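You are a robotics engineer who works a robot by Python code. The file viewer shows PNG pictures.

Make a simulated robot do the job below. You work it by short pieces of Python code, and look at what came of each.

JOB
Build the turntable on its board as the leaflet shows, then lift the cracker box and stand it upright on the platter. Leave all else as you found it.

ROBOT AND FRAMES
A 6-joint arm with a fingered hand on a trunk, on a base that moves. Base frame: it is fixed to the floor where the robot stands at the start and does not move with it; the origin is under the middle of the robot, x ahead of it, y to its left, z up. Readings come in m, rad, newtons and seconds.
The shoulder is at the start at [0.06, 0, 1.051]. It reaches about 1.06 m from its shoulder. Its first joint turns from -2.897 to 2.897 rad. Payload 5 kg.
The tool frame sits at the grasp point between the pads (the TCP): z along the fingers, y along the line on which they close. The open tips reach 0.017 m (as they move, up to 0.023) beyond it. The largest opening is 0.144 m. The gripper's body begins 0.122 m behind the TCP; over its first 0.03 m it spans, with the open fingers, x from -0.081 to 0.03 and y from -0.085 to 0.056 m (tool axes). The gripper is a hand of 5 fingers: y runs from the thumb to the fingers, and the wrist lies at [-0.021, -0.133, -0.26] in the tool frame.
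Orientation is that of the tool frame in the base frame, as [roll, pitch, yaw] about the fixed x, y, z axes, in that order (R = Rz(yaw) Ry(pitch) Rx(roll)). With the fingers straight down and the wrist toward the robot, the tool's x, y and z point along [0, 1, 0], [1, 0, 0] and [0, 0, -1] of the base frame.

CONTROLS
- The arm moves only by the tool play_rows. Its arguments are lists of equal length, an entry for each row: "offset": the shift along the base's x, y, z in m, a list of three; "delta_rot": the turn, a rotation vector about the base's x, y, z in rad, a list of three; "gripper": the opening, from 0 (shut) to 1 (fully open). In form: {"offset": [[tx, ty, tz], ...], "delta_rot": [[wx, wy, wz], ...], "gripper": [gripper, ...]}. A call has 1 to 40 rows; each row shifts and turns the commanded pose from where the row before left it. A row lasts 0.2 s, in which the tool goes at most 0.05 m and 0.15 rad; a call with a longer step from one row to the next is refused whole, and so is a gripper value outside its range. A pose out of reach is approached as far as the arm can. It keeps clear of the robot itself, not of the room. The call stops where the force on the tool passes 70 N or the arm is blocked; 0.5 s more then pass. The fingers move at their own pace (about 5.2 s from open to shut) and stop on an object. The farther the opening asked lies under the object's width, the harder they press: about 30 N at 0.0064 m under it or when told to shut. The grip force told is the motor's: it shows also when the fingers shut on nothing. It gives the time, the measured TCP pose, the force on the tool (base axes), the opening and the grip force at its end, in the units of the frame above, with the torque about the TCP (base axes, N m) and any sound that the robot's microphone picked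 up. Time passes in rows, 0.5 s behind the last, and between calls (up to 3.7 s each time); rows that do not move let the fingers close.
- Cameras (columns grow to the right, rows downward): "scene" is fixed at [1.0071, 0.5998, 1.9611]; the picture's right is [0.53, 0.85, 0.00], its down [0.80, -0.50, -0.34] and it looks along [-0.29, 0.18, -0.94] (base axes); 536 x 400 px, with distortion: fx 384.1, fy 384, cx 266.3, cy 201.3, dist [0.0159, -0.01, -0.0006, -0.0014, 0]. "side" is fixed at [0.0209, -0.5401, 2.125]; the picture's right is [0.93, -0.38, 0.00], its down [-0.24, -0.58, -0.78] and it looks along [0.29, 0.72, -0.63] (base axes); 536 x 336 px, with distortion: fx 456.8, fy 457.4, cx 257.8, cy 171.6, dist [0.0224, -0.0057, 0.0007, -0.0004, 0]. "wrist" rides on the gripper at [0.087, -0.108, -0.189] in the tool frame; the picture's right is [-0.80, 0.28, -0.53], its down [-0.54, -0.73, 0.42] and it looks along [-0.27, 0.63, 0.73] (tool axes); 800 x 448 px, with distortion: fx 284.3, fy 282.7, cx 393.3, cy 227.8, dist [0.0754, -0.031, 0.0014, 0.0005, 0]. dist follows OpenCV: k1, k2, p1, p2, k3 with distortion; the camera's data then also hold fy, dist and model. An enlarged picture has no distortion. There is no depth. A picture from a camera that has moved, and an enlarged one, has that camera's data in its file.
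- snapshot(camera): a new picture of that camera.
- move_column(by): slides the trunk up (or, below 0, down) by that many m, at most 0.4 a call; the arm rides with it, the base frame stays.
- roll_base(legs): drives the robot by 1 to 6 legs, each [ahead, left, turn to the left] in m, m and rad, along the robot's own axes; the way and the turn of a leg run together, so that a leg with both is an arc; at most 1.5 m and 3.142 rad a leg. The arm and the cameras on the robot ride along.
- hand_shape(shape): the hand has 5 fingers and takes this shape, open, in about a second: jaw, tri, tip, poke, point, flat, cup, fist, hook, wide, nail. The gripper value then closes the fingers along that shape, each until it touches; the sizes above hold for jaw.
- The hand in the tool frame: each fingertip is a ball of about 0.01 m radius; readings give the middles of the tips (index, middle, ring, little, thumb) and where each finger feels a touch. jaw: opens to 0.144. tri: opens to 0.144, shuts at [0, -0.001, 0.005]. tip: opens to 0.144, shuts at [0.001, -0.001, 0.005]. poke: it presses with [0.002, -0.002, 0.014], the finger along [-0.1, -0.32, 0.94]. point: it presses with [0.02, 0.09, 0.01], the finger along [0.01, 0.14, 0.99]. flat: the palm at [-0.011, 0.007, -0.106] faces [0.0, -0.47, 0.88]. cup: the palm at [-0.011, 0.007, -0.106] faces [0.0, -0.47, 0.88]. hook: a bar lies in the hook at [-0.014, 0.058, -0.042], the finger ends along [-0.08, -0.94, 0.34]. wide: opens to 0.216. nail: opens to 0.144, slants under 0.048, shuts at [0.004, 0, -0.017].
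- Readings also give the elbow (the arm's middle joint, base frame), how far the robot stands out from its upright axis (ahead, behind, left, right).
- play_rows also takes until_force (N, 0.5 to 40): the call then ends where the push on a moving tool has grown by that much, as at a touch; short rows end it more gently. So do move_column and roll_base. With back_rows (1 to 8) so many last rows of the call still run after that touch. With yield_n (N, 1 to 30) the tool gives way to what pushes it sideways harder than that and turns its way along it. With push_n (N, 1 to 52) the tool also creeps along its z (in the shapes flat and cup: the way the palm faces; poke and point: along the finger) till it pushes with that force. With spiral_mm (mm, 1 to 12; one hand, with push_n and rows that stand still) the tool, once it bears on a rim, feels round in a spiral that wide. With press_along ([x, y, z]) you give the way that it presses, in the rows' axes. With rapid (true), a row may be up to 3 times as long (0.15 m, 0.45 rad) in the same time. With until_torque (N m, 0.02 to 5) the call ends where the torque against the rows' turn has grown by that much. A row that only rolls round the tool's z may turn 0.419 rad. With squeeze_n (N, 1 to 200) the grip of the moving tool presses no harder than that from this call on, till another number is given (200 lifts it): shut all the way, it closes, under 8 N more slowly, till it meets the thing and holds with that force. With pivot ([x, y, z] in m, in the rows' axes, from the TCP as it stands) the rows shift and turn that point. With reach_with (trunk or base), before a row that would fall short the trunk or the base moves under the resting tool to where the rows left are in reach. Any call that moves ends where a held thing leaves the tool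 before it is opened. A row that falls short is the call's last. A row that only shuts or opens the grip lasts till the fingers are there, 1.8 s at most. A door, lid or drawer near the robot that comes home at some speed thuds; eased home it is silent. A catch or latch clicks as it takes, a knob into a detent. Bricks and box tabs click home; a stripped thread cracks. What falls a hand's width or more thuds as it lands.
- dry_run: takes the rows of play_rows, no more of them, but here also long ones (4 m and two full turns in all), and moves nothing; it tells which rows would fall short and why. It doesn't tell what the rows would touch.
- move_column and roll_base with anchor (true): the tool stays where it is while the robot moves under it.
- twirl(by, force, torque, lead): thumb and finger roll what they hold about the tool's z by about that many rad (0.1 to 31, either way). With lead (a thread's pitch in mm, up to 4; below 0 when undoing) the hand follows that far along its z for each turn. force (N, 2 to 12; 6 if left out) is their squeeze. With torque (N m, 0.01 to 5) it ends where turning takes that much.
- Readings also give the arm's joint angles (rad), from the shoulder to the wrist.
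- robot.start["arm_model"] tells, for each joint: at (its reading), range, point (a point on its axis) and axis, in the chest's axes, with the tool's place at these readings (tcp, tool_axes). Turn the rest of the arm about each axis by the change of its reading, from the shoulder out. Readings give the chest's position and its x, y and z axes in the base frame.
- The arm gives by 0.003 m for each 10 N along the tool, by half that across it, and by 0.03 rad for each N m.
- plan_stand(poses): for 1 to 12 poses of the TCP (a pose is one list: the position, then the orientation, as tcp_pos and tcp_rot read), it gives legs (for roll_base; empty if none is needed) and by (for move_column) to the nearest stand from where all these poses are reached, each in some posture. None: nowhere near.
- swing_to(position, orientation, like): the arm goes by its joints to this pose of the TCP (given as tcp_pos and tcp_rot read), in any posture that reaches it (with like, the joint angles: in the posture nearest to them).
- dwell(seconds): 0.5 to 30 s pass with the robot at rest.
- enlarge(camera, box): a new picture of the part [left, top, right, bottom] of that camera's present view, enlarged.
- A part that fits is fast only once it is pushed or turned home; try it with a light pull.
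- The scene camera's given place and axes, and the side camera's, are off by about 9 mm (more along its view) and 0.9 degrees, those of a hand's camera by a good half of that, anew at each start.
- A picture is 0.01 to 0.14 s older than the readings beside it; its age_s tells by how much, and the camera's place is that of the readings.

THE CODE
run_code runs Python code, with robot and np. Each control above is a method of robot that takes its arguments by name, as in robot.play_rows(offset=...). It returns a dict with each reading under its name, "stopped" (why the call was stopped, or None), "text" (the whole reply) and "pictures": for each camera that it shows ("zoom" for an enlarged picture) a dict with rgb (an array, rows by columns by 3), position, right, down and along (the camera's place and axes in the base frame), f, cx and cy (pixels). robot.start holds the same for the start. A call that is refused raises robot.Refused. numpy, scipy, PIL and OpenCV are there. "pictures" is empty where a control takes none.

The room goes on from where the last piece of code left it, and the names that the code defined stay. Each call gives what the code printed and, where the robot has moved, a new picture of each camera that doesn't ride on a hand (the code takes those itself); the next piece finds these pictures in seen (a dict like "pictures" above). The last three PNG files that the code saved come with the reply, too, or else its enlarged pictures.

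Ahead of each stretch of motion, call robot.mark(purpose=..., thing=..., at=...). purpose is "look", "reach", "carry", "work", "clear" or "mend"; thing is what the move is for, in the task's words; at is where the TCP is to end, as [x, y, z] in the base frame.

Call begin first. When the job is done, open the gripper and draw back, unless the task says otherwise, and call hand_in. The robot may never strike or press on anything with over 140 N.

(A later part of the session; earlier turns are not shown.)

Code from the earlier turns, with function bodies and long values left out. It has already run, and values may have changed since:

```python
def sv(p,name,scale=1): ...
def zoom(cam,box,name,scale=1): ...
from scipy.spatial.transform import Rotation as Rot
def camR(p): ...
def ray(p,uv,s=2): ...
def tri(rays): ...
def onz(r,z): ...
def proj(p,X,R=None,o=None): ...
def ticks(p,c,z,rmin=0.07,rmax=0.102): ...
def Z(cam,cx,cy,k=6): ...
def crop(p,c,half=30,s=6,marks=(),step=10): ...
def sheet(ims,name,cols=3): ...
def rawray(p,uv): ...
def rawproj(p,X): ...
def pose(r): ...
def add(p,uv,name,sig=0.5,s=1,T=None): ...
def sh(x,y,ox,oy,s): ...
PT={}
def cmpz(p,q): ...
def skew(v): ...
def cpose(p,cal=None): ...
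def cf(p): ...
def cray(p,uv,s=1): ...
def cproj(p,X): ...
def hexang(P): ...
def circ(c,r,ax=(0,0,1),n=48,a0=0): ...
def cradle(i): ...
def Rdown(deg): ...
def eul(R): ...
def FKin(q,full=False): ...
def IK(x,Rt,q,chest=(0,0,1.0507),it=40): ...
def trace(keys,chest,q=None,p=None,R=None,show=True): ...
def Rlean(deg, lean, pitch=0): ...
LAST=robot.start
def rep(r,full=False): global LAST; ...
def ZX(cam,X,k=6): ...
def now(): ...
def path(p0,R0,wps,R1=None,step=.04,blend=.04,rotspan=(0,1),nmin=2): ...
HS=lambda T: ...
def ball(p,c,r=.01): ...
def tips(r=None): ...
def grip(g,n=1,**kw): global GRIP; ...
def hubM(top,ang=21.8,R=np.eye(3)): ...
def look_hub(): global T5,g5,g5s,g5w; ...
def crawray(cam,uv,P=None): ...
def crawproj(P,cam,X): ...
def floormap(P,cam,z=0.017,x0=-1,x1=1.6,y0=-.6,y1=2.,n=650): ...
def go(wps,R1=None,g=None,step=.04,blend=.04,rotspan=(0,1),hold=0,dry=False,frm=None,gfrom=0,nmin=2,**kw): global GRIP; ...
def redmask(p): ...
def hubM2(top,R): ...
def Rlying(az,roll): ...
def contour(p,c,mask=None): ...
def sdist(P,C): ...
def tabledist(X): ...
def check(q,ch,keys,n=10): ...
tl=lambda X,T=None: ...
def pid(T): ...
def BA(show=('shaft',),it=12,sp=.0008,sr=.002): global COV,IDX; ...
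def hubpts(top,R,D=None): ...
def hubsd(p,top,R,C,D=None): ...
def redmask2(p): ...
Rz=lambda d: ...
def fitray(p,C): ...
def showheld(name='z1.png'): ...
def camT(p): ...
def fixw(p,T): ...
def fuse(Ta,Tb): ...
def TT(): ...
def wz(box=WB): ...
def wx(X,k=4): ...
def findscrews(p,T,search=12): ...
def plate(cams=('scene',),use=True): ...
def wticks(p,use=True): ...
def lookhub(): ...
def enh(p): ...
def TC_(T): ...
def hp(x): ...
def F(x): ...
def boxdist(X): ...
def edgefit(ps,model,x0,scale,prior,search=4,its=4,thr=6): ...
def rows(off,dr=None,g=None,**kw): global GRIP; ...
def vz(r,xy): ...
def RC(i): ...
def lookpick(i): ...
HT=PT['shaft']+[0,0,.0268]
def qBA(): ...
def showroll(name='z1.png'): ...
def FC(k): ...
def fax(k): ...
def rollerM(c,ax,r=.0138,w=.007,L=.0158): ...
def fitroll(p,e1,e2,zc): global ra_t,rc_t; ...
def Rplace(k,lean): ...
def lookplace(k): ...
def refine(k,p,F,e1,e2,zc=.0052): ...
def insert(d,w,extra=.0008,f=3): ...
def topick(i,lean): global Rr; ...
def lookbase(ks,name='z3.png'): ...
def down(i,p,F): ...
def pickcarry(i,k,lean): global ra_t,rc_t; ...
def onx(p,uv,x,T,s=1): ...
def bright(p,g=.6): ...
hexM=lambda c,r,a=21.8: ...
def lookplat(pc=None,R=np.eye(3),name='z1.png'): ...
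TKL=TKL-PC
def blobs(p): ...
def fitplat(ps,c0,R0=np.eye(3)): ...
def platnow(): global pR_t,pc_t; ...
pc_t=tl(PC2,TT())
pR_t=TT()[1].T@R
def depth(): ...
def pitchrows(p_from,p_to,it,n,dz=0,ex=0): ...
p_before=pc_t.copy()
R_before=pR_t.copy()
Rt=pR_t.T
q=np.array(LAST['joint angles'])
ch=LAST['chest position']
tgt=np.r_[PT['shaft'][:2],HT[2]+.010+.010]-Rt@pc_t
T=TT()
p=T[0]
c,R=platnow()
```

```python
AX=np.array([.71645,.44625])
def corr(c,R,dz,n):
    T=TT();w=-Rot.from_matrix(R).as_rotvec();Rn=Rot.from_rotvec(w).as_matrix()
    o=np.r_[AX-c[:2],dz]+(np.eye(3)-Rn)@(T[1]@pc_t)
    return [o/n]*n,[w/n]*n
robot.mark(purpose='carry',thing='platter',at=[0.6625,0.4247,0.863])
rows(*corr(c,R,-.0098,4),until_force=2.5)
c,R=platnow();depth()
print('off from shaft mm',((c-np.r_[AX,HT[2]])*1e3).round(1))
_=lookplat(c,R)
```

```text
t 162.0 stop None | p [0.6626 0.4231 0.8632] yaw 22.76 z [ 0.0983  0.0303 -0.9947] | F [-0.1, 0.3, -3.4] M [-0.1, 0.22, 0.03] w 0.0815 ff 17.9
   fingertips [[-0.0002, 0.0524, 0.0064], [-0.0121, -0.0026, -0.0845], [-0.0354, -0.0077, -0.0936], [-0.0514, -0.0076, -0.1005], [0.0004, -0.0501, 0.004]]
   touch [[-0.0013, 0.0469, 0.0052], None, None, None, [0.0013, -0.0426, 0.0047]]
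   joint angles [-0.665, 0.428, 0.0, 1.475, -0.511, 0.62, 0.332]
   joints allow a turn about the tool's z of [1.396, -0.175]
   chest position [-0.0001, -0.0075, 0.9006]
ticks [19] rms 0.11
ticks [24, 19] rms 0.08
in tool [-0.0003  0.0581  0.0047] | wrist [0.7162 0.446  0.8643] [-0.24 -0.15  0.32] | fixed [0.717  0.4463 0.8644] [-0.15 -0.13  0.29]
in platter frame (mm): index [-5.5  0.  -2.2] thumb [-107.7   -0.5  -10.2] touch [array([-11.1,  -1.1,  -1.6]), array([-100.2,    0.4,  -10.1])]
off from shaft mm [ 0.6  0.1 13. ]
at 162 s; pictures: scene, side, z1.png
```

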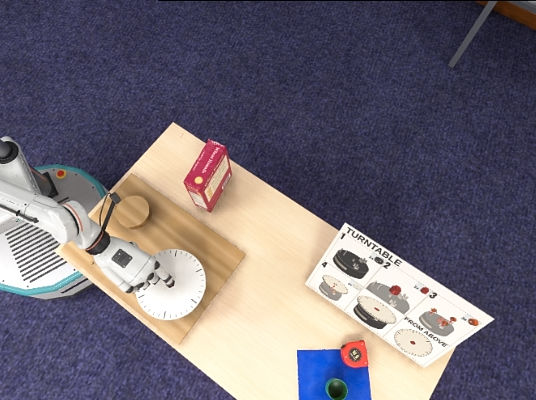

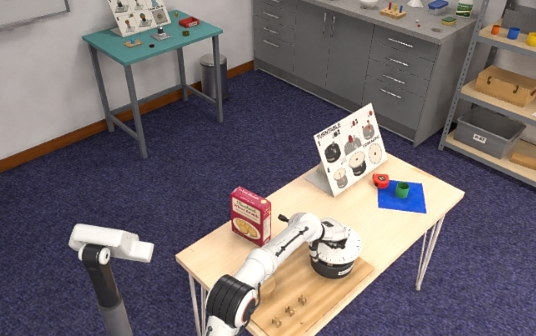

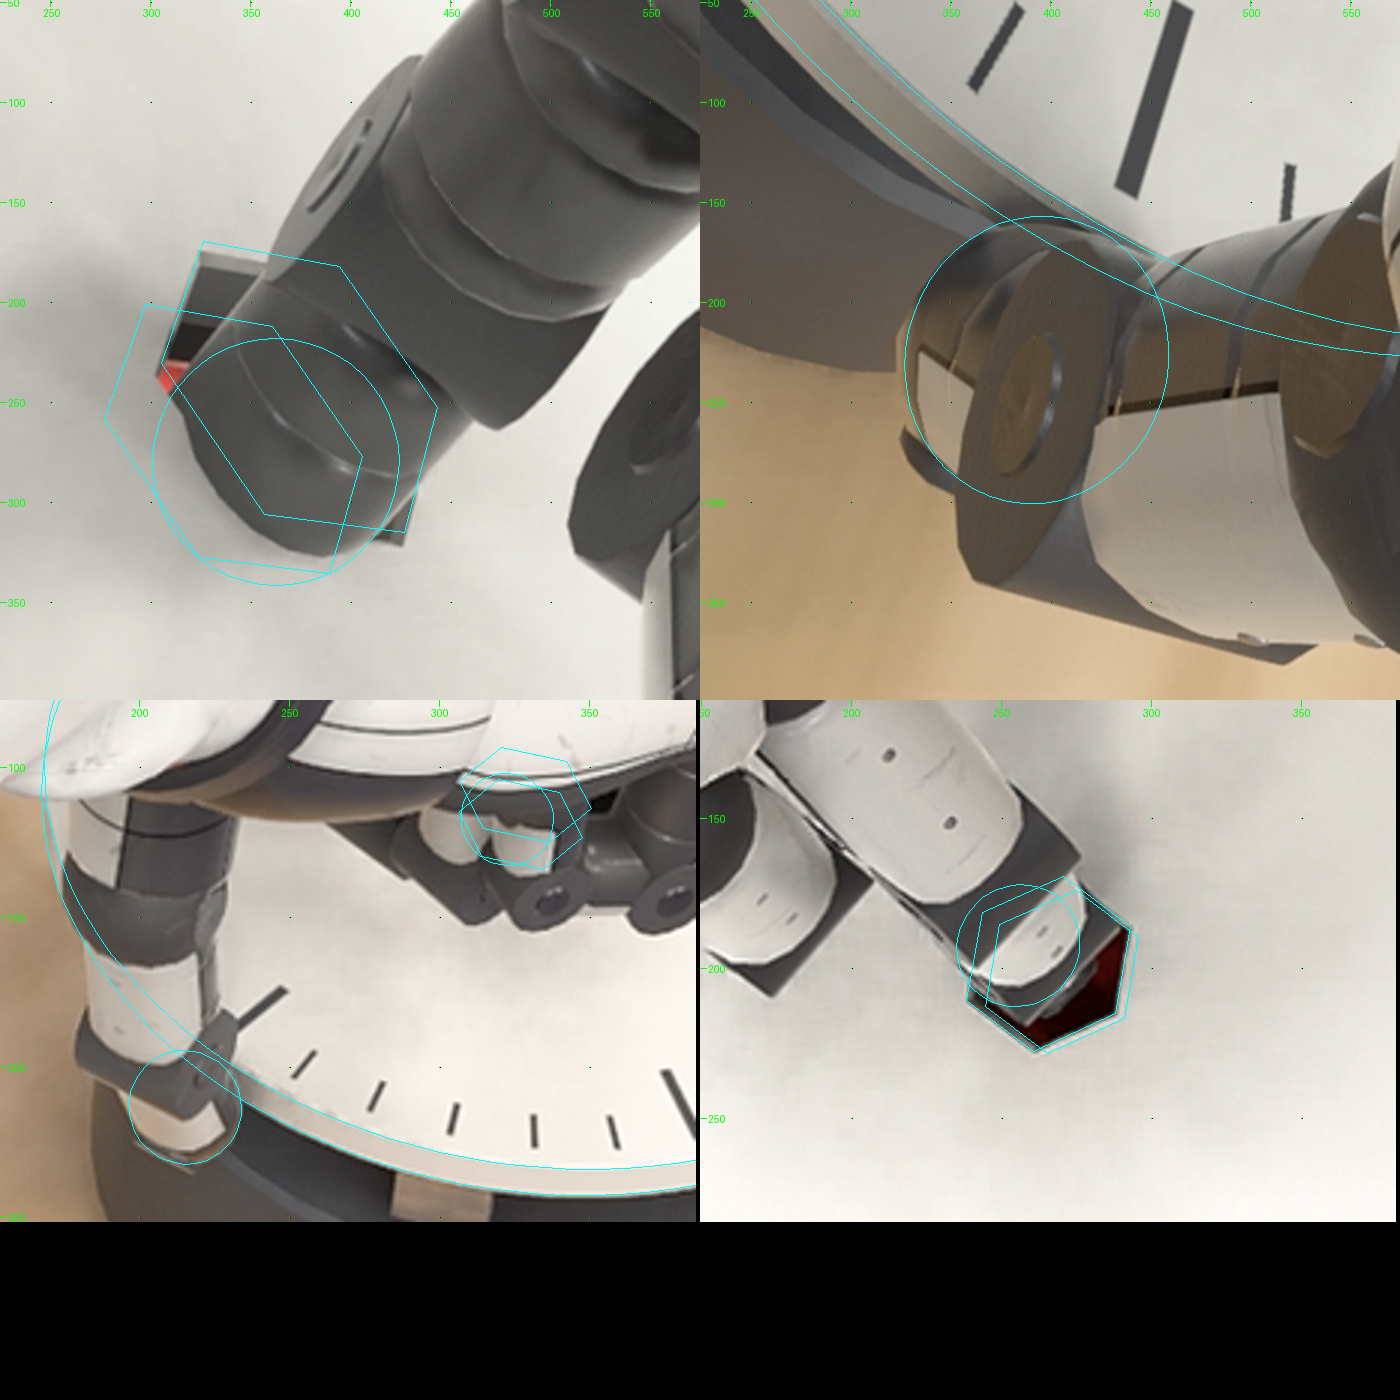

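```python
rows([[-.0003,-.00005,-.001]]*3,until_force=2.0)
c,R=platnow();depth()
print('off from shaft mm',((c-np.r_[AX,HT[2]])*1e3).round(1))
_=lookplat(c,R)
```

```text
t 163.1 stop stopped in row 3: the force on the tool changed by as much as was asked; the commanded pose now lies on the row's line, as far along as the tool got | p [0.6628 0.4228 0.8628] yaw 22.75 z [ 0.0994  0.033  -0.9945] | F [0.3, 0.8, -1.9] M [-0.02, 0.13, 0.0] w 0.0815 ff 18.5
   fingertips [[-0.0002, 0.0524, 0.0064], [-0.0121, -0.0026, -0.0845], [-0.0354, -0.0077, -0.0936], [-0.0514, -0.0076, -0.1005], [0.0004, -0.0501, 0.004]]
   touch [[0.0, 0.0483, 0.005], None, None, None, [0.0007, -0.0414, 0.0037]]
   joint angles [-0.665, 0.426, 0.0, 1.478, -0.513, 0.613, 0.337]
   joints allow a turn about the tool's z of [1.396, -0.175]
   chest position [-0.0002, -0.0076, 0.9006]
   stopped in row 3 the force on the tool changed by as much as was asked; the commanded pose now lies on the row's line, as far along as the tool got
ticks [19] rms 0.11
ticks [24, 19] rms 0.11
in tool [-0.0003  0.0581  0.0047] | wrist [0.7166 0.4458 0.8642] [-0.06 -0.25  0.28] | fixed [0.7173 0.446  0.8642] [-0.07 -0.29  0.29]
in platter frame (mm): index [-5.5  0.  -2.2] thumb [-107.7   -0.5  -10.2] touch [array([-9.8,  0.2, -1.2]), array([-99.1,  -0.1,  -9. ])]
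off from shaft mm [ 0.8 -0.2 12.7]
at 163 s; pictures: scene, side, z1.png
```

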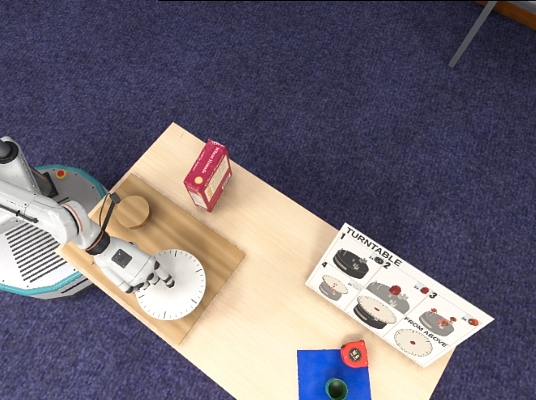

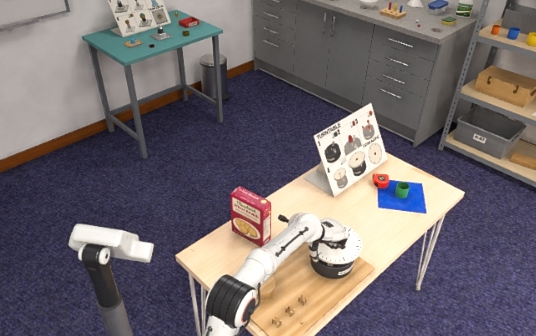

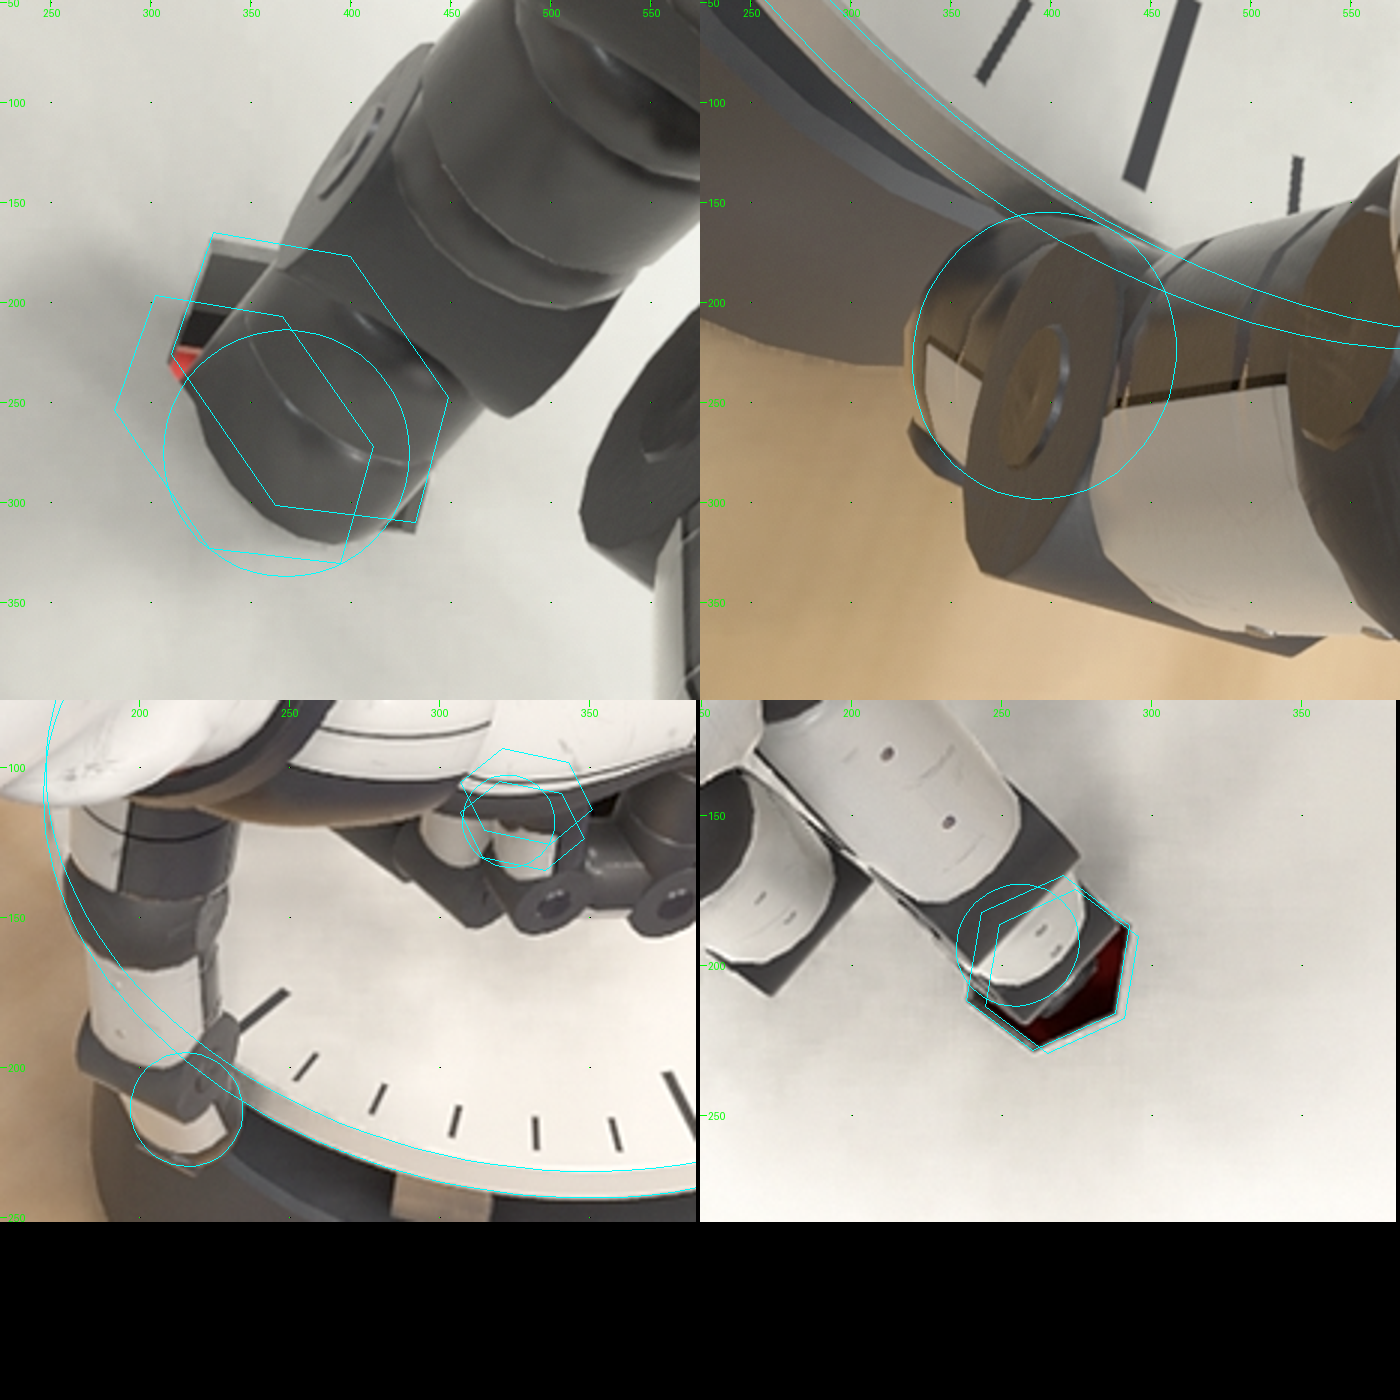

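```python
robot.mark(purpose='carry',thing='platter',at=[0.6625,0.423,0.863])
grip(.64,2)
c0=np.r_[AX,HT[2]+.001]
c,R=fitplat([ZX('scene',c0),ZX('side',c0)],c0)
print(c,np.degrees(Rot.from_matrix(R).as_rotvec()).round(2),'off from shaft mm',((c-np.r_[AX,HT[2]])*1e3).round(1))
_=lookplat(c,R)
```

```text
t 164.6 stop None | p [0.6641 0.4236 0.8625] yaw 22.70 z [ 0.1002  0.031  -0.9945] | F [-1.4, 0.8, 0.4] M [0.01, -0.01, 0.02] w 0.0929 ff 0.1
   mean force [-0.38, -0.47, 0.03]
   fingertips [[0.0009, 0.0558, 0.0057], [-0.0118, -0.0043, -0.0713], [-0.0343, -0.0096, -0.0833], [-0.0531, -0.0104, -0.0933], [-0.0003, -0.0566, 0.0037]]
   joint angles [-0.665, 0.429, 0.0, 1.477, -0.511, 0.614, 0.333]
   joints allow a turn about the tool's z of [1.396, -0.175]
   chest position [-0.0003, -0.0076, 0.9007]
ticks [25, 17] rms 0.09
[0.7169 0.4465 0.853 ] [0.01 0.03 0.79] off from shaft mm [0.5 0.2 1.6]
at 165 s; pictures: scene, side, z1.png
```

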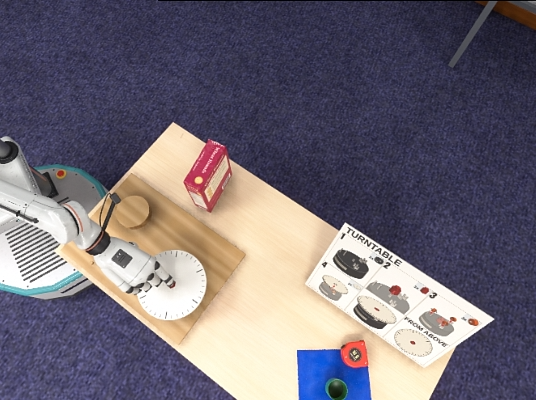

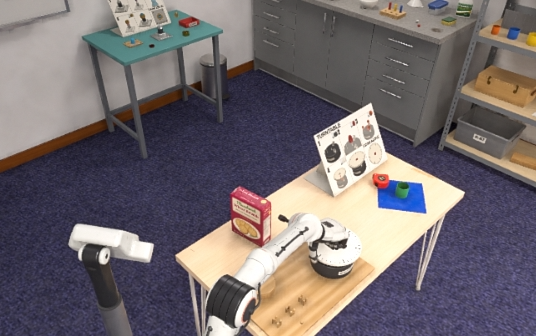

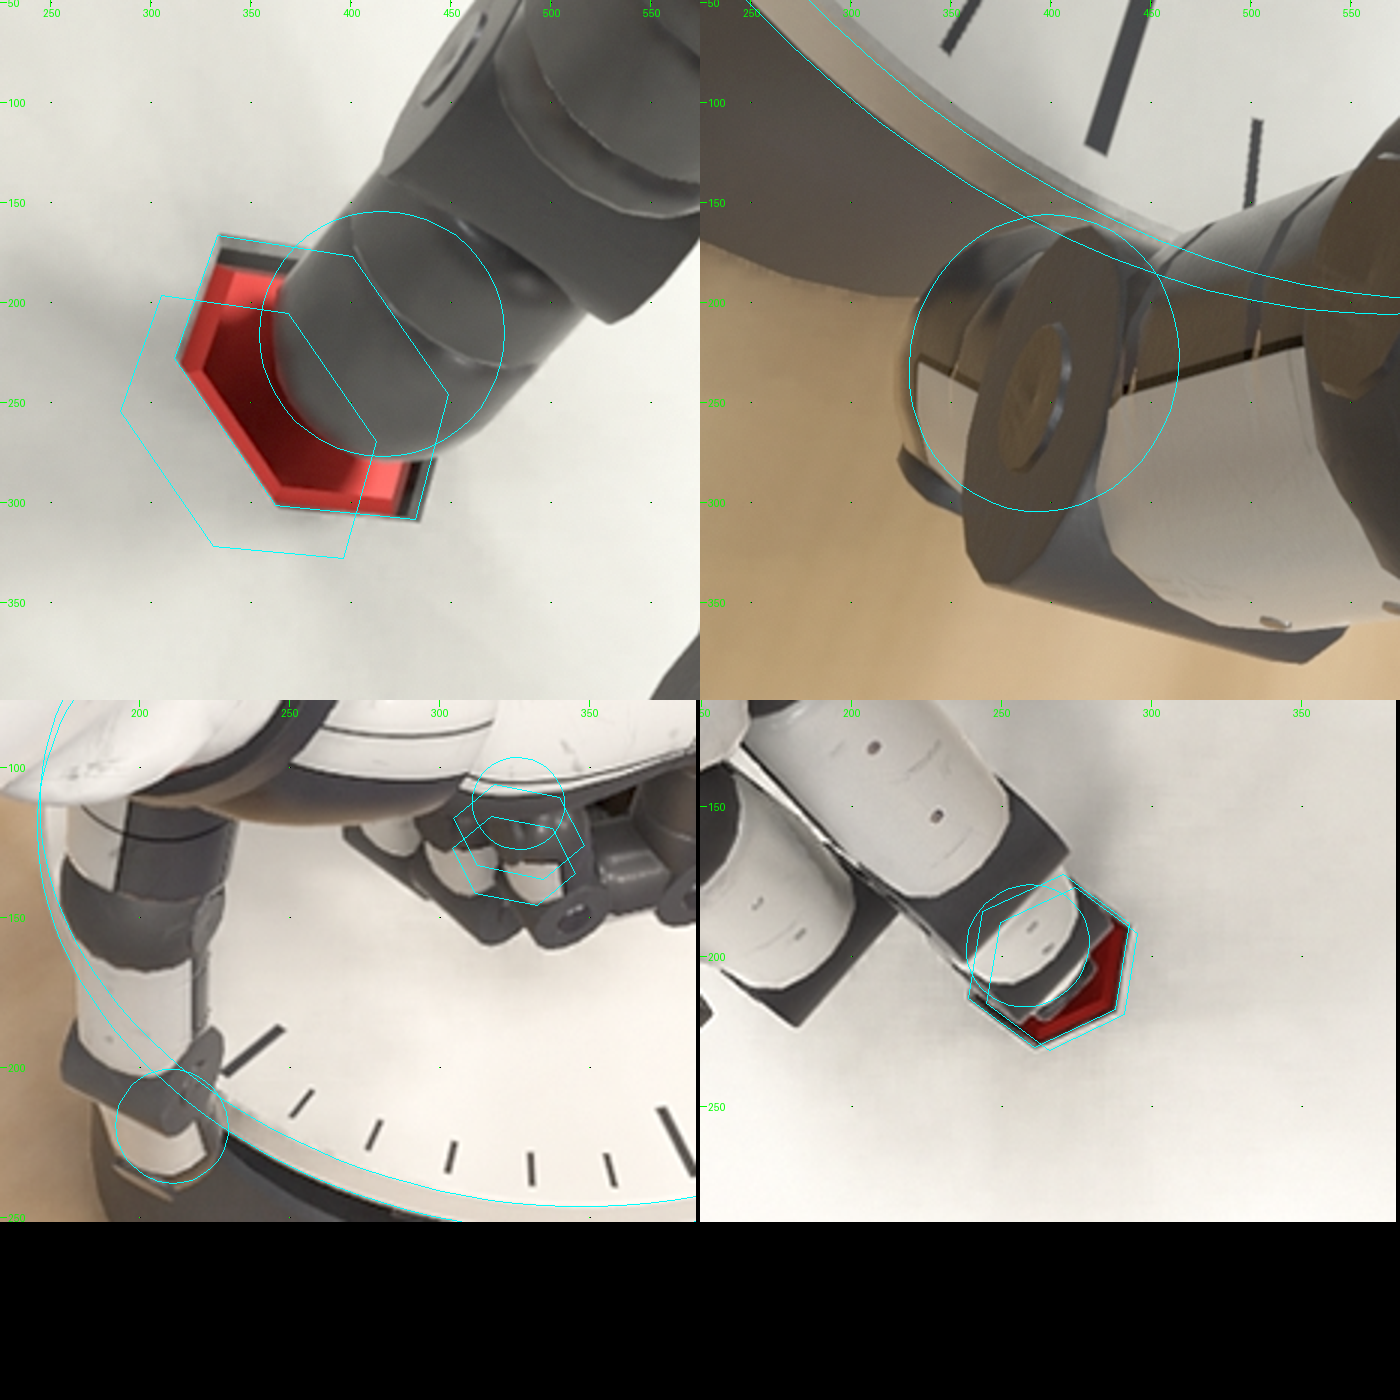

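```python
for k in 'ABC': print(k,FC(k),max(np.array(m)[:,2].max() for m in rollerM(FC(k),fax(k))))
print(TKL[:2]);print(PT.keys())
a=robot.enlarge(camera='side',box=[312,135,372,195])['pictures']['zoom'];sv(a,'z1.png',2)
a=robot.enlarge(camera='scene',box=[345,285,435,360])['pictures']['zoom'];sv(a,'z2.png',2)
sv(ZX('side',c0-[0,0,.02]),'z3.png',2)
```

```text
A [0.6941 0.5019 0.8277] 0.8415129240148136
B [0.679  0.3991 0.8277] 0.8414539964525074
C [0.7756 0.4374 0.8277] 0.8414810293964241
[[0.0916 0.0026 0.    ]
 [0.0897 0.0184 0.    ]]
dict_keys(['B1', 'B2', 'B3', 'B4', 'L1', 'L2', 'M1', 'T1', 'bxBfm', 'bxBnm', 'bxBnp', 'bxTfm', 'bxTfp', 'bxTnm', 'bxTnp', 'fkAi0', 'fkAi1', 'fkAo0', 'fkAo1', 'fkBi0', 'fkBi1', 'fkBo0', 'fkBo1', 'fkCi0', 'fkCi1', 'fkCo0', 'fkCo1', 'hub', 'logo', 'scr0', 'scr1', 'shaft', 'tick0', 'tick1', 'tick10', 'tick11', 'tick12', 'tick13', 'tick14', 'tick15', 'tick16', 'tick17', 'tick18', 'tick19', 'tick2', 'tick20', 'tick21', 'tick22', 'tick23', 'tick24', 'tick25', 'tick26', 'tick27', 'tick28', 'tick29', 'tick3', 'tick30', 'tick31', 'tick32', 'tick33', 'tick34', 'tick35', 'tick4', 'tick5', 'tick6', 'tick7', 'tick8', 'tick9', 'cr0fm', 'cr0fp', 'cr0nm', 'cr0np', 'cr1fm', 'cr1fp', 'cr1nm', 'cr1np', 'cr2fm', 'cr2fp', 'cr2nm', 'cr2np', 'hs0', 'hs1', 'hs2', 'hs3', 'ft2i', 'ft2m', 'ft2t', 'ft7i', 'ft7t', 'hubt'])
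at 165 s; pictures: z1.png, z2.png, z3.png
```

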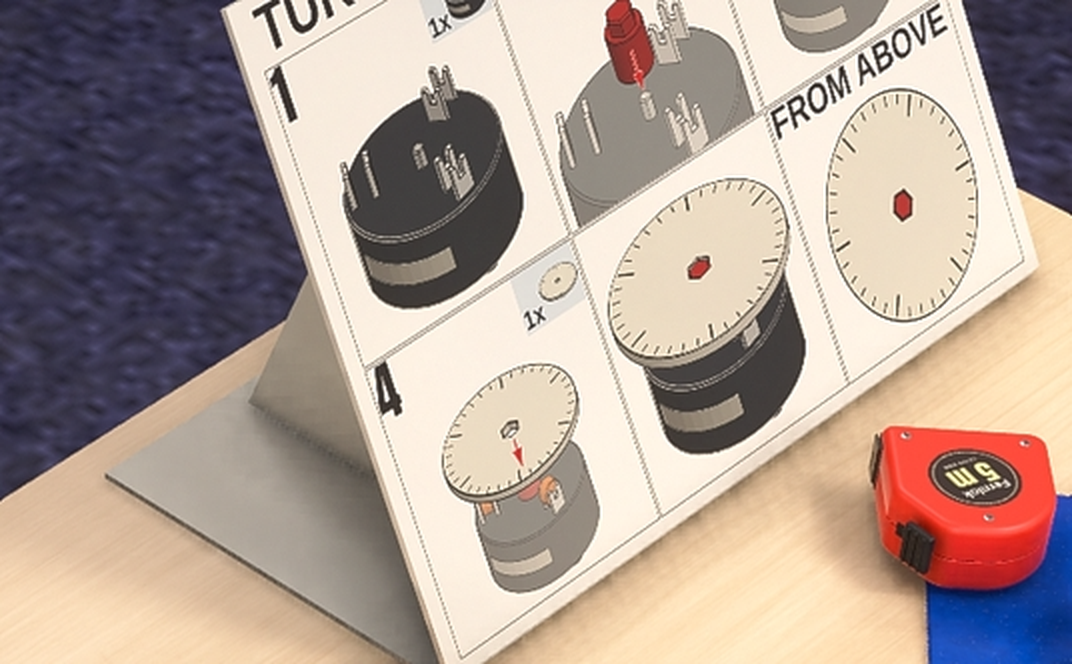

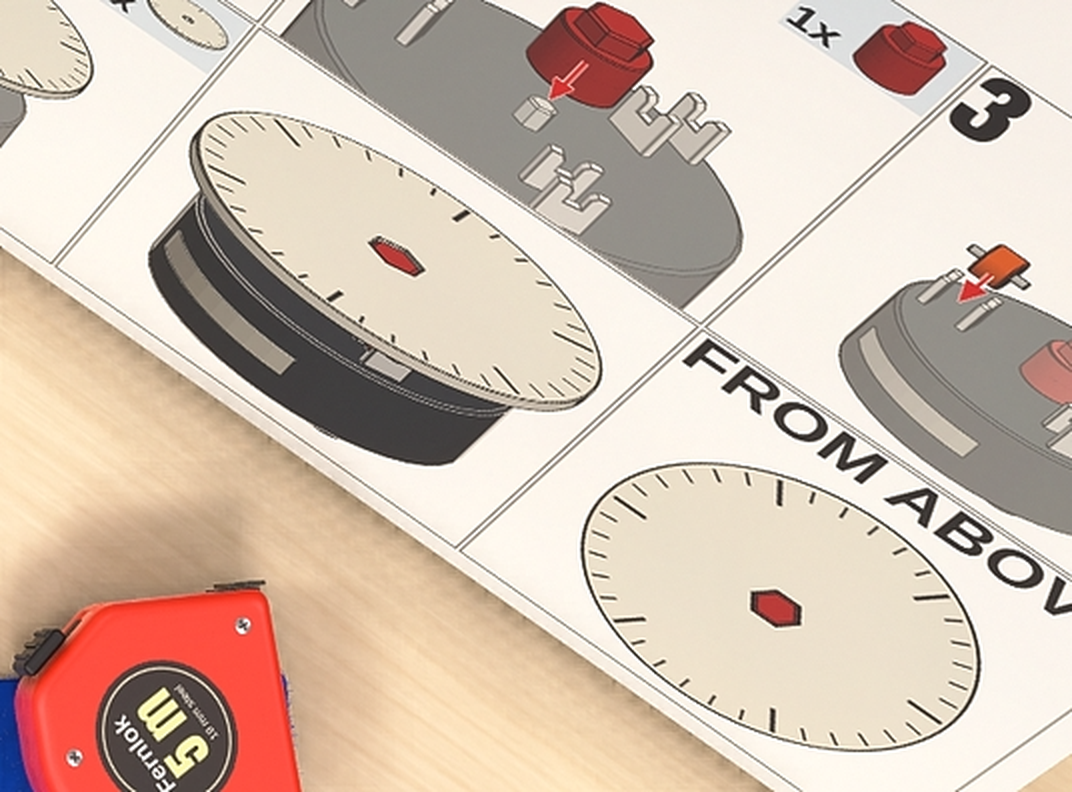

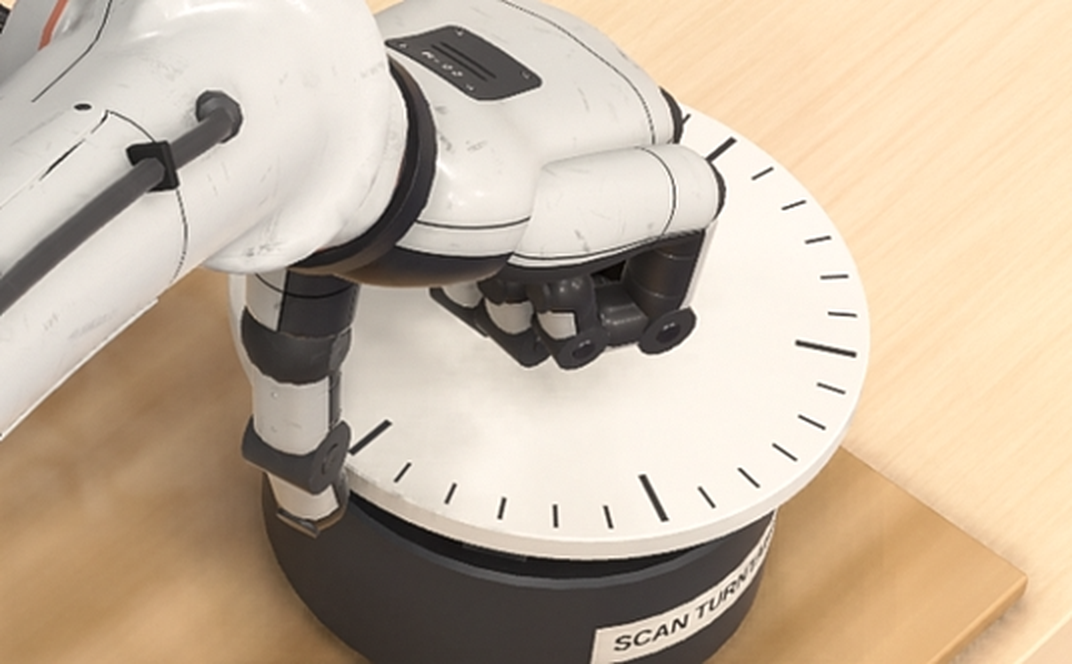

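```python
p,R_=pose(LAST);yh=np.r_[R_[:2,1],0];yh/=np.linalg.norm(yh)
robot.mark(purpose='work',thing='platter',at=(p-yh*.026).round(4).tolist())
off=[[0,0,.005]-yh*.001,-yh*.010+[0,0,.002],-yh*.011,-yh*.004+[0,0,-.003]]+[[0,0,-.003]]*5
rows(off,until_force=10)
c,R=fitplat([ZX('scene',c0),ZX('side',c0)],c,R)
print(c,np.degrees(Rot.from_matrix(R).as_rotvec()).round(2),'off from shaft mm',((c-np.r_[AX,HT[2]])*1e3).round(1))
_=lookplat(c,R)
```

```text
t 167.5 stop stopped in row 9: the force on the tool changed by as much as was asked; the commanded pose now lies on the row's line, as far along as the tool got | p [0.6408 0.4153 0.863 ] yaw 22.99 z [ 0.1043  0.0443 -0.9936] | F [0.2, 0.6, 3.0] M [0.05, -0.14, 0.05] w 0.0911 ff 0.1
   fingertips [[0.0003, 0.056, 0.0053], [-0.0132, -0.0059, -0.0673], [-0.0353, -0.0102, -0.0784], [-0.0531, -0.0111, -0.0883], [-0.0003, -0.0566, 0.0037]]
   touch [[0.0058, 0.061, 0.0174], None, None, None, None]
   joint angles [-0.675, 0.354, 0.0, 1.588, -0.534, 0.565, 0.394]
   joints allow a turn about the tool's z of [1.571, -0.175]
   chest position [-0.0005, -0.0077, 0.9006]
   stopped in row 9 the force on the tool changed by as much as was asked; the commanded pose now lies on the row's line, as far along as the tool got
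ticks [26, 23] rms 0.10
[0.7169 0.4465 0.853 ] [-0.02  0.    0.79] off from shaft mm [0.5 0.2 1.5]
at 167 s; pictures: scene, side, z1.png
```

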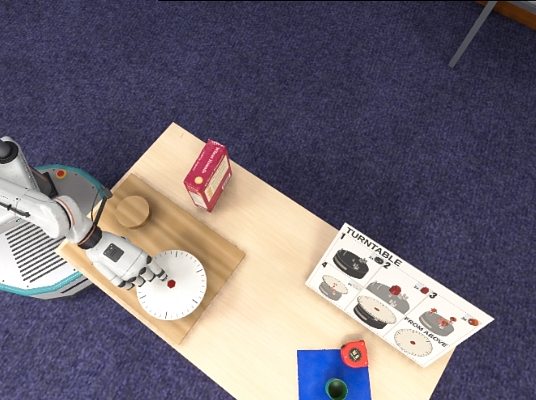

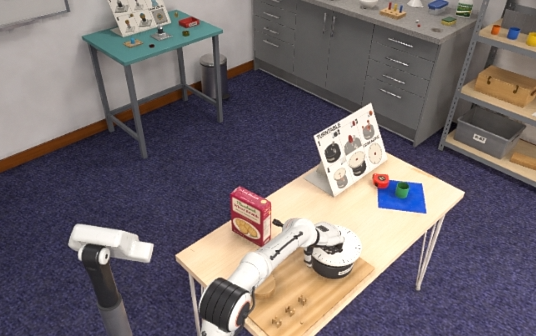

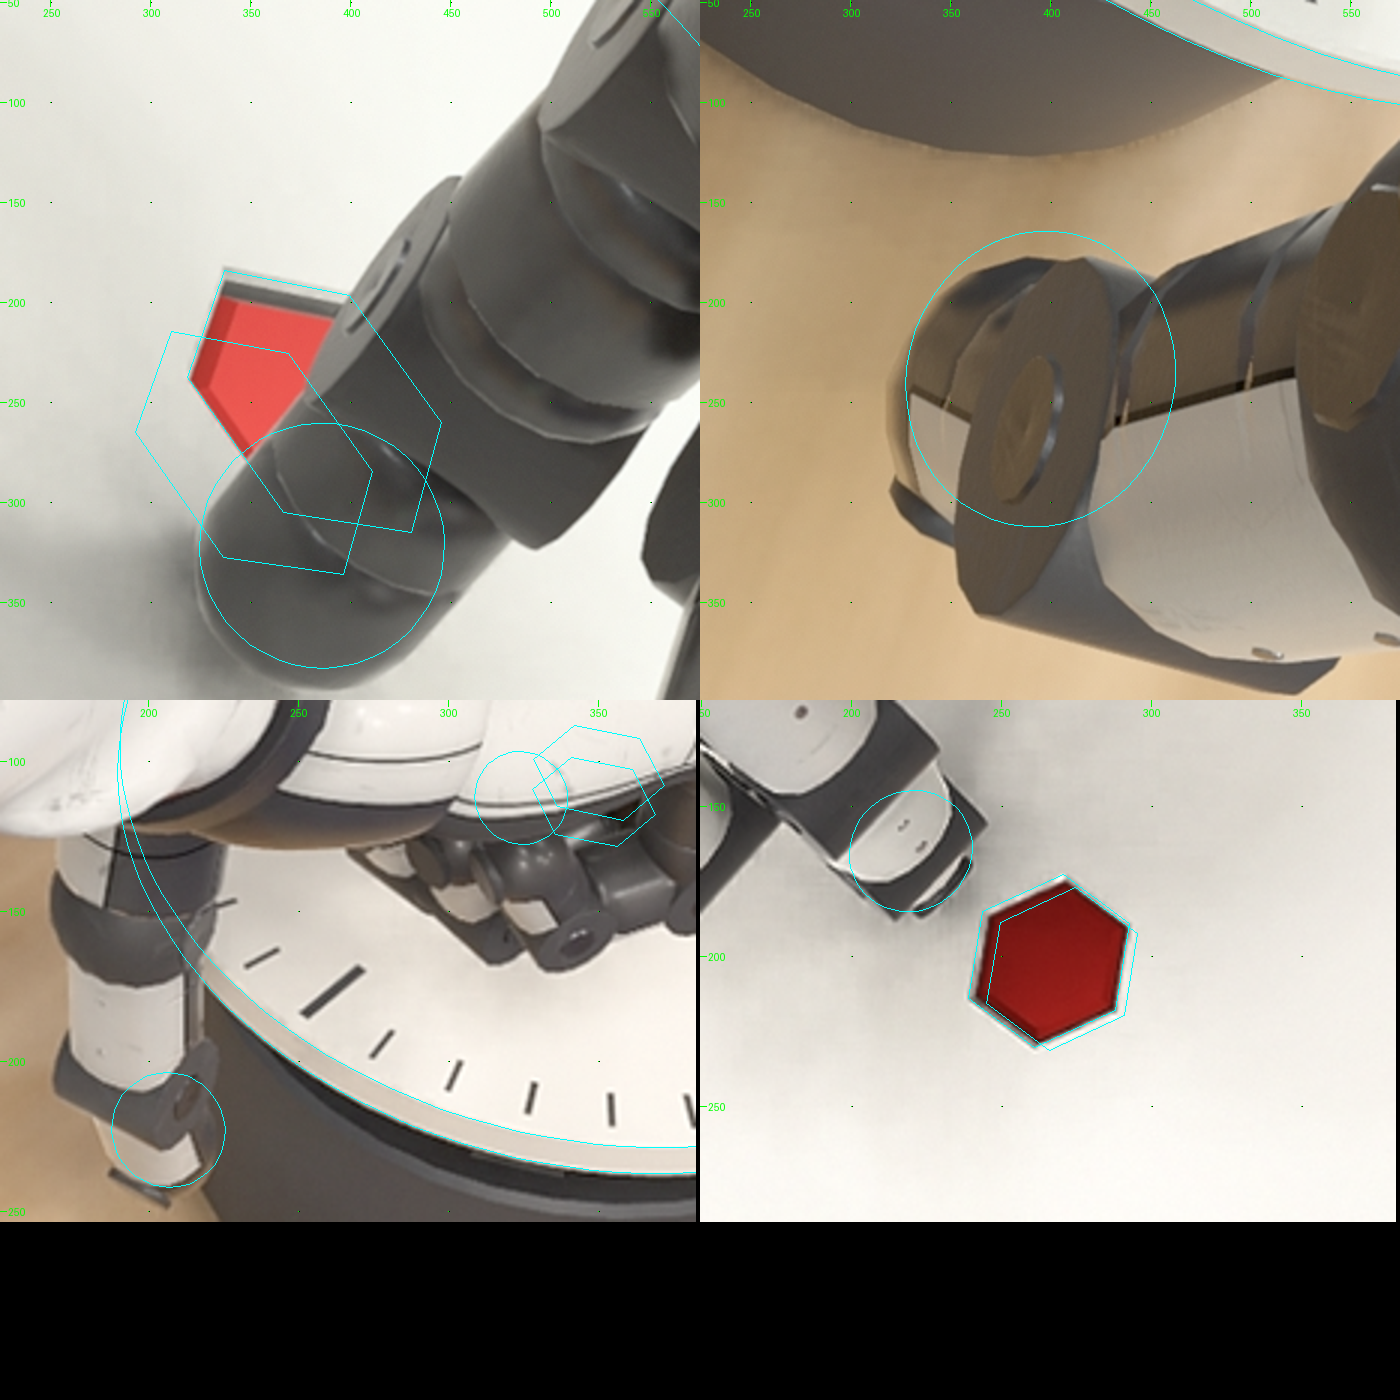

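```python
PLc=c.copy()
BK=('bxTfm','bxTfp','bxTnp','bxTnm')
for k in BK+('bxBfm','bxBnm','bxBnp'): print(k,PT[k])
BC=np.mean([PT[k] for k in BK],0);print(BC)
ps=[ZX(cn,BC-[0,0,.1],4) for cn in('scene','side')]
top=np.array([PT[k] for k in BK+BK[:1]]);bot=top.copy();bot[:,2]=.734
sheet([crop(p,cproj(p,BC-[0,0,.1])[0],(200,160),2,[cproj(p,top),cproj(p,bot)],100) for p in ps],'z1.png',2)
q=np.array(LAST['joint angles']);ch=np.array(LAST['chest position']);p,_=pose(LAST)
for by in(.14,.17,.2,.23,.26):
  for yp in(31,22):
    c2=ch+[0,0,by];g=np.r_[BC[:2],.905];pl=np.r_[PLc[:2],1.024]
    keys=[(g+[0,0,.09],Rdown(31)),(g,Rdown(31)),(g+[0,0,.145],Rdown(31)),(pl+[0,0,.025],Rdown(yp)),(pl,Rdown(yp)),(pl+[0,0,.085],Rdown(yp)),(pl+[-.2,-.1,.1],Rdown(yp))]
    r=check(q,c2,keys);print(by,yp,r[0].round(2),np.round(r[1:],4))
```

```text
bxTfm [0.4163 0.7579 0.9417]
bxTfp [0.4646 0.7879 0.9419]
bxTnp [0.5458 0.6563 0.942 ]
bxTnm [0.4987 0.6258 0.9402]
bxBfm [0.4159 0.7583 0.736 ]
bxBnm [0.4976 0.6251 0.7361]
bxBnp [0.548  0.6542 0.7349]
[0.4814 0.707  0.9414]
0.14 31 [-0.65 -0.02  0.    1.71 -0.35  0.94 -0.09] [0.     0.0352 0.5347 0.2799]
0.14 22 [-0.7  -0.01  0.    1.71 -0.52  0.99  0.16] [0.     0.0352 0.5347 0.2799]
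0.17 31 [-0.65 -0.01  0.    1.78 -0.33  0.86 -0.06] [0.     0.0463 0.6603 0.2799]
0.17 22 [-0.7  -0.01  0.    1.77 -0.51  0.9   0.22] [0.     0.0463 0.6603 0.2799]
0.2 31 [-0.65 -0.    0.    1.84 -0.31  0.77 -0.02] [0.     0.0539 0.7262 0.2799]
0.2 22 [-0.7   0.    0.    1.84 -0.51  0.82  0.27] [0.     0.0539 0.7297 0.2799]
0.23 31 [-0.65  0.02  0.    1.89 -0.3   0.69  0.01] [0.     0.0593 0.671  0.2799]
0.23 22 [-0.7   0.02  0.    1.89 -0.52  0.74  0.33] [0.     0.0593 0.6745 0.2799]
0.26 31 [-0.65  0.04  0.    1.94 -0.29  0.6   0.05] [0.     0.0632 0.6218 0.2799]
0.26 22 [-0.7   0.04  0.    1.94 -0.53  0.66  0.39] [0.     0.0632 0.6253 0.2799]
at 167 s; pictures: z1.png
```

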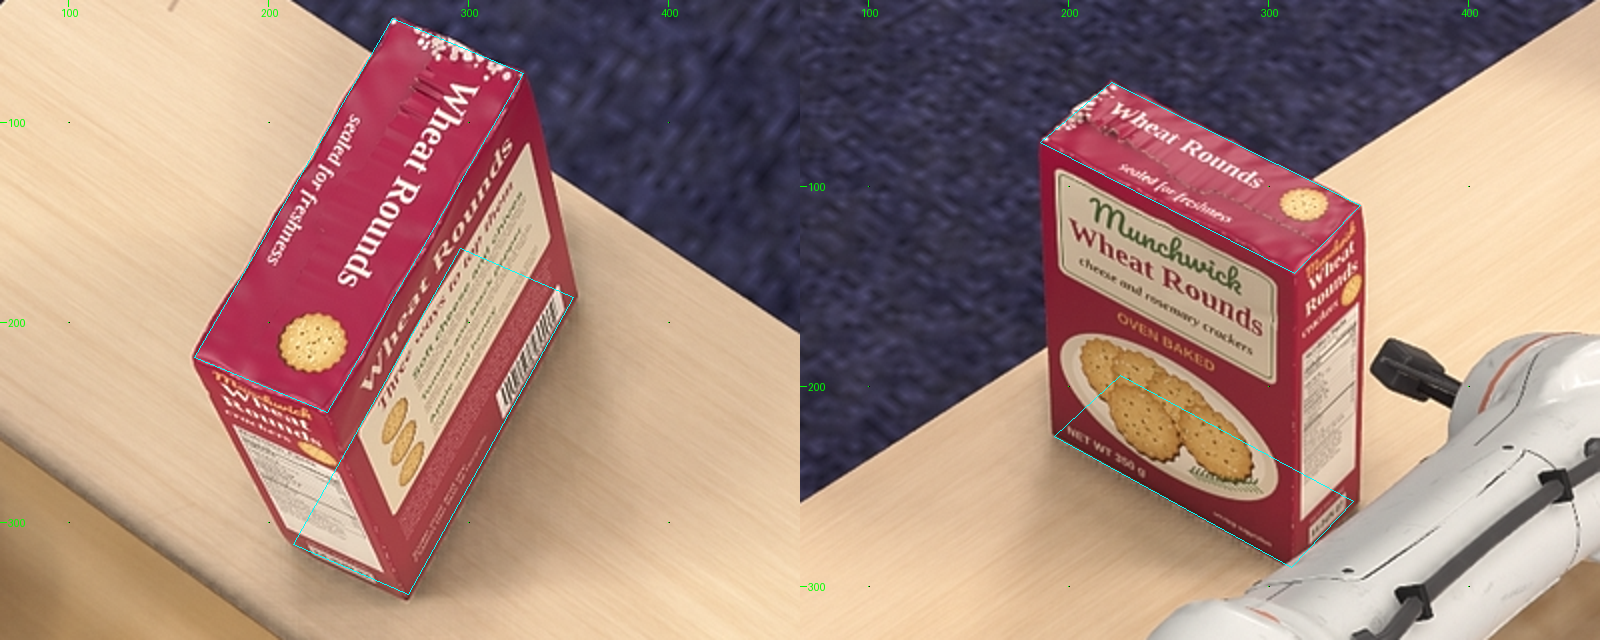

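```python
p,_=pose(LAST)
robot.mark(purpose='clear',thing='platter',at=(p+[0,0,.22]).round(4).tolist())
rep(robot.move_column(by=.22))
assert LAST['stopped'] is None and LAST['tcp_pos'][2]>1.06
GB=np.r_[BC[:2]+[.0005,0],.905]+Rdown(31.9)[:,0]*.003
robot.mark(purpose='reach',thing='cracker box',at=GB.round(4).tolist())
rep(robot.hand_shape(shape='jaw'));GRIP=1
go([GB+[0,0,.115],GB],Rdown(31.9),g=.74,step=.035,rotspan=(0,.7),frm=TT())
tp=tips()
ps=[ZX(cn,GB,4) for cn in('scene','side')]
sheet([crop(p,cproj(p,GB)[0],(200,160),2,[cproj(p,top)]+[ball(p,t) for t in tp],100) for p in ps],'z1.png',2)
sv(robot.snapshot(camera='wrist')['pictures']['wrist'],'z2.png',1.3)
print('box top in tool',[tl(PT[k],TT()) for k in BK])
```

```text
t 170.6 stop None | p [0.6395 0.4141 1.0807] yaw 22.88 z [ 0.0902  0.037  -0.9952] | F [-0.3, 0.7, -0.6] M [-0.02, 0.05, 0.0] w 0.0911 ff 0.2
   fingertips [[0.0003, 0.056, 0.0053], [-0.0132, -0.0059, -0.0673], [-0.0353, -0.0102, -0.0784], [-0.0531, -0.0111, -0.0883], [-0.0003, -0.0566, 0.0037]]
   joint angles [-0.674, 0.363, 0.0, 1.574, -0.518, 0.586, 0.368]
   chest position [-0.001, -0.0077, 1.1189]
t 171.5 stop None | p [0.6408 0.4139 1.0817] yaw 22.88 z [ 0.0902  0.037  -0.9952] | F [0.2, -0.8, 0.0] M [0.0, 0.0, 0.0] w 0.1314 ff 0.0
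   fingertips [[0.0088, 0.0819, 0.0037], [-0.0163, 0.0737, 0.0063], [-0.0385, 0.0728, 0.0021], [-0.0616, 0.0723, -0.0216], [0.0004, -0.0818, 0.0037]]
   joint angles [-0.672, 0.361, 0.0, 1.574, -0.515, 0.586, 0.365]
   chest position [-0.001, -0.0077, 1.1189]
t 175.5 stop None | p [0.4802 0.7115 0.9026] yaw 31.64 z [ 0.     -0.0012 -1.    ] | F [0.3, -0.4, -0.6] M [-0.01, -0.02, -0.02] w 0.1088 ff 0.1
   fingertips [[0.0092, 0.0624, 0.0059], [-0.0159, 0.0642, 0.0064], [-0.0391, 0.0641, -0.0003], [-0.0595, 0.0665, -0.02], [0.001, -0.0653, 0.0045]]
   joint angles [-1.119, 0.963, 0.0, 1.012, -0.738, 0.773, 0.695]
   joints allow a turn about the tool's z of [0.524, -1.222]
   chest position [-0.0009, -0.0061, 1.1209]
box top in tool [array([ 0.0727, -0.0295, -0.0391]), array([ 0.0729,  0.0273, -0.0394]), array([-0.0817,  0.0274, -0.0395]), array([-0.0829, -0.0287, -0.0377])]
at 175 s; pictures: scene, side, z1.png, z2.png
```

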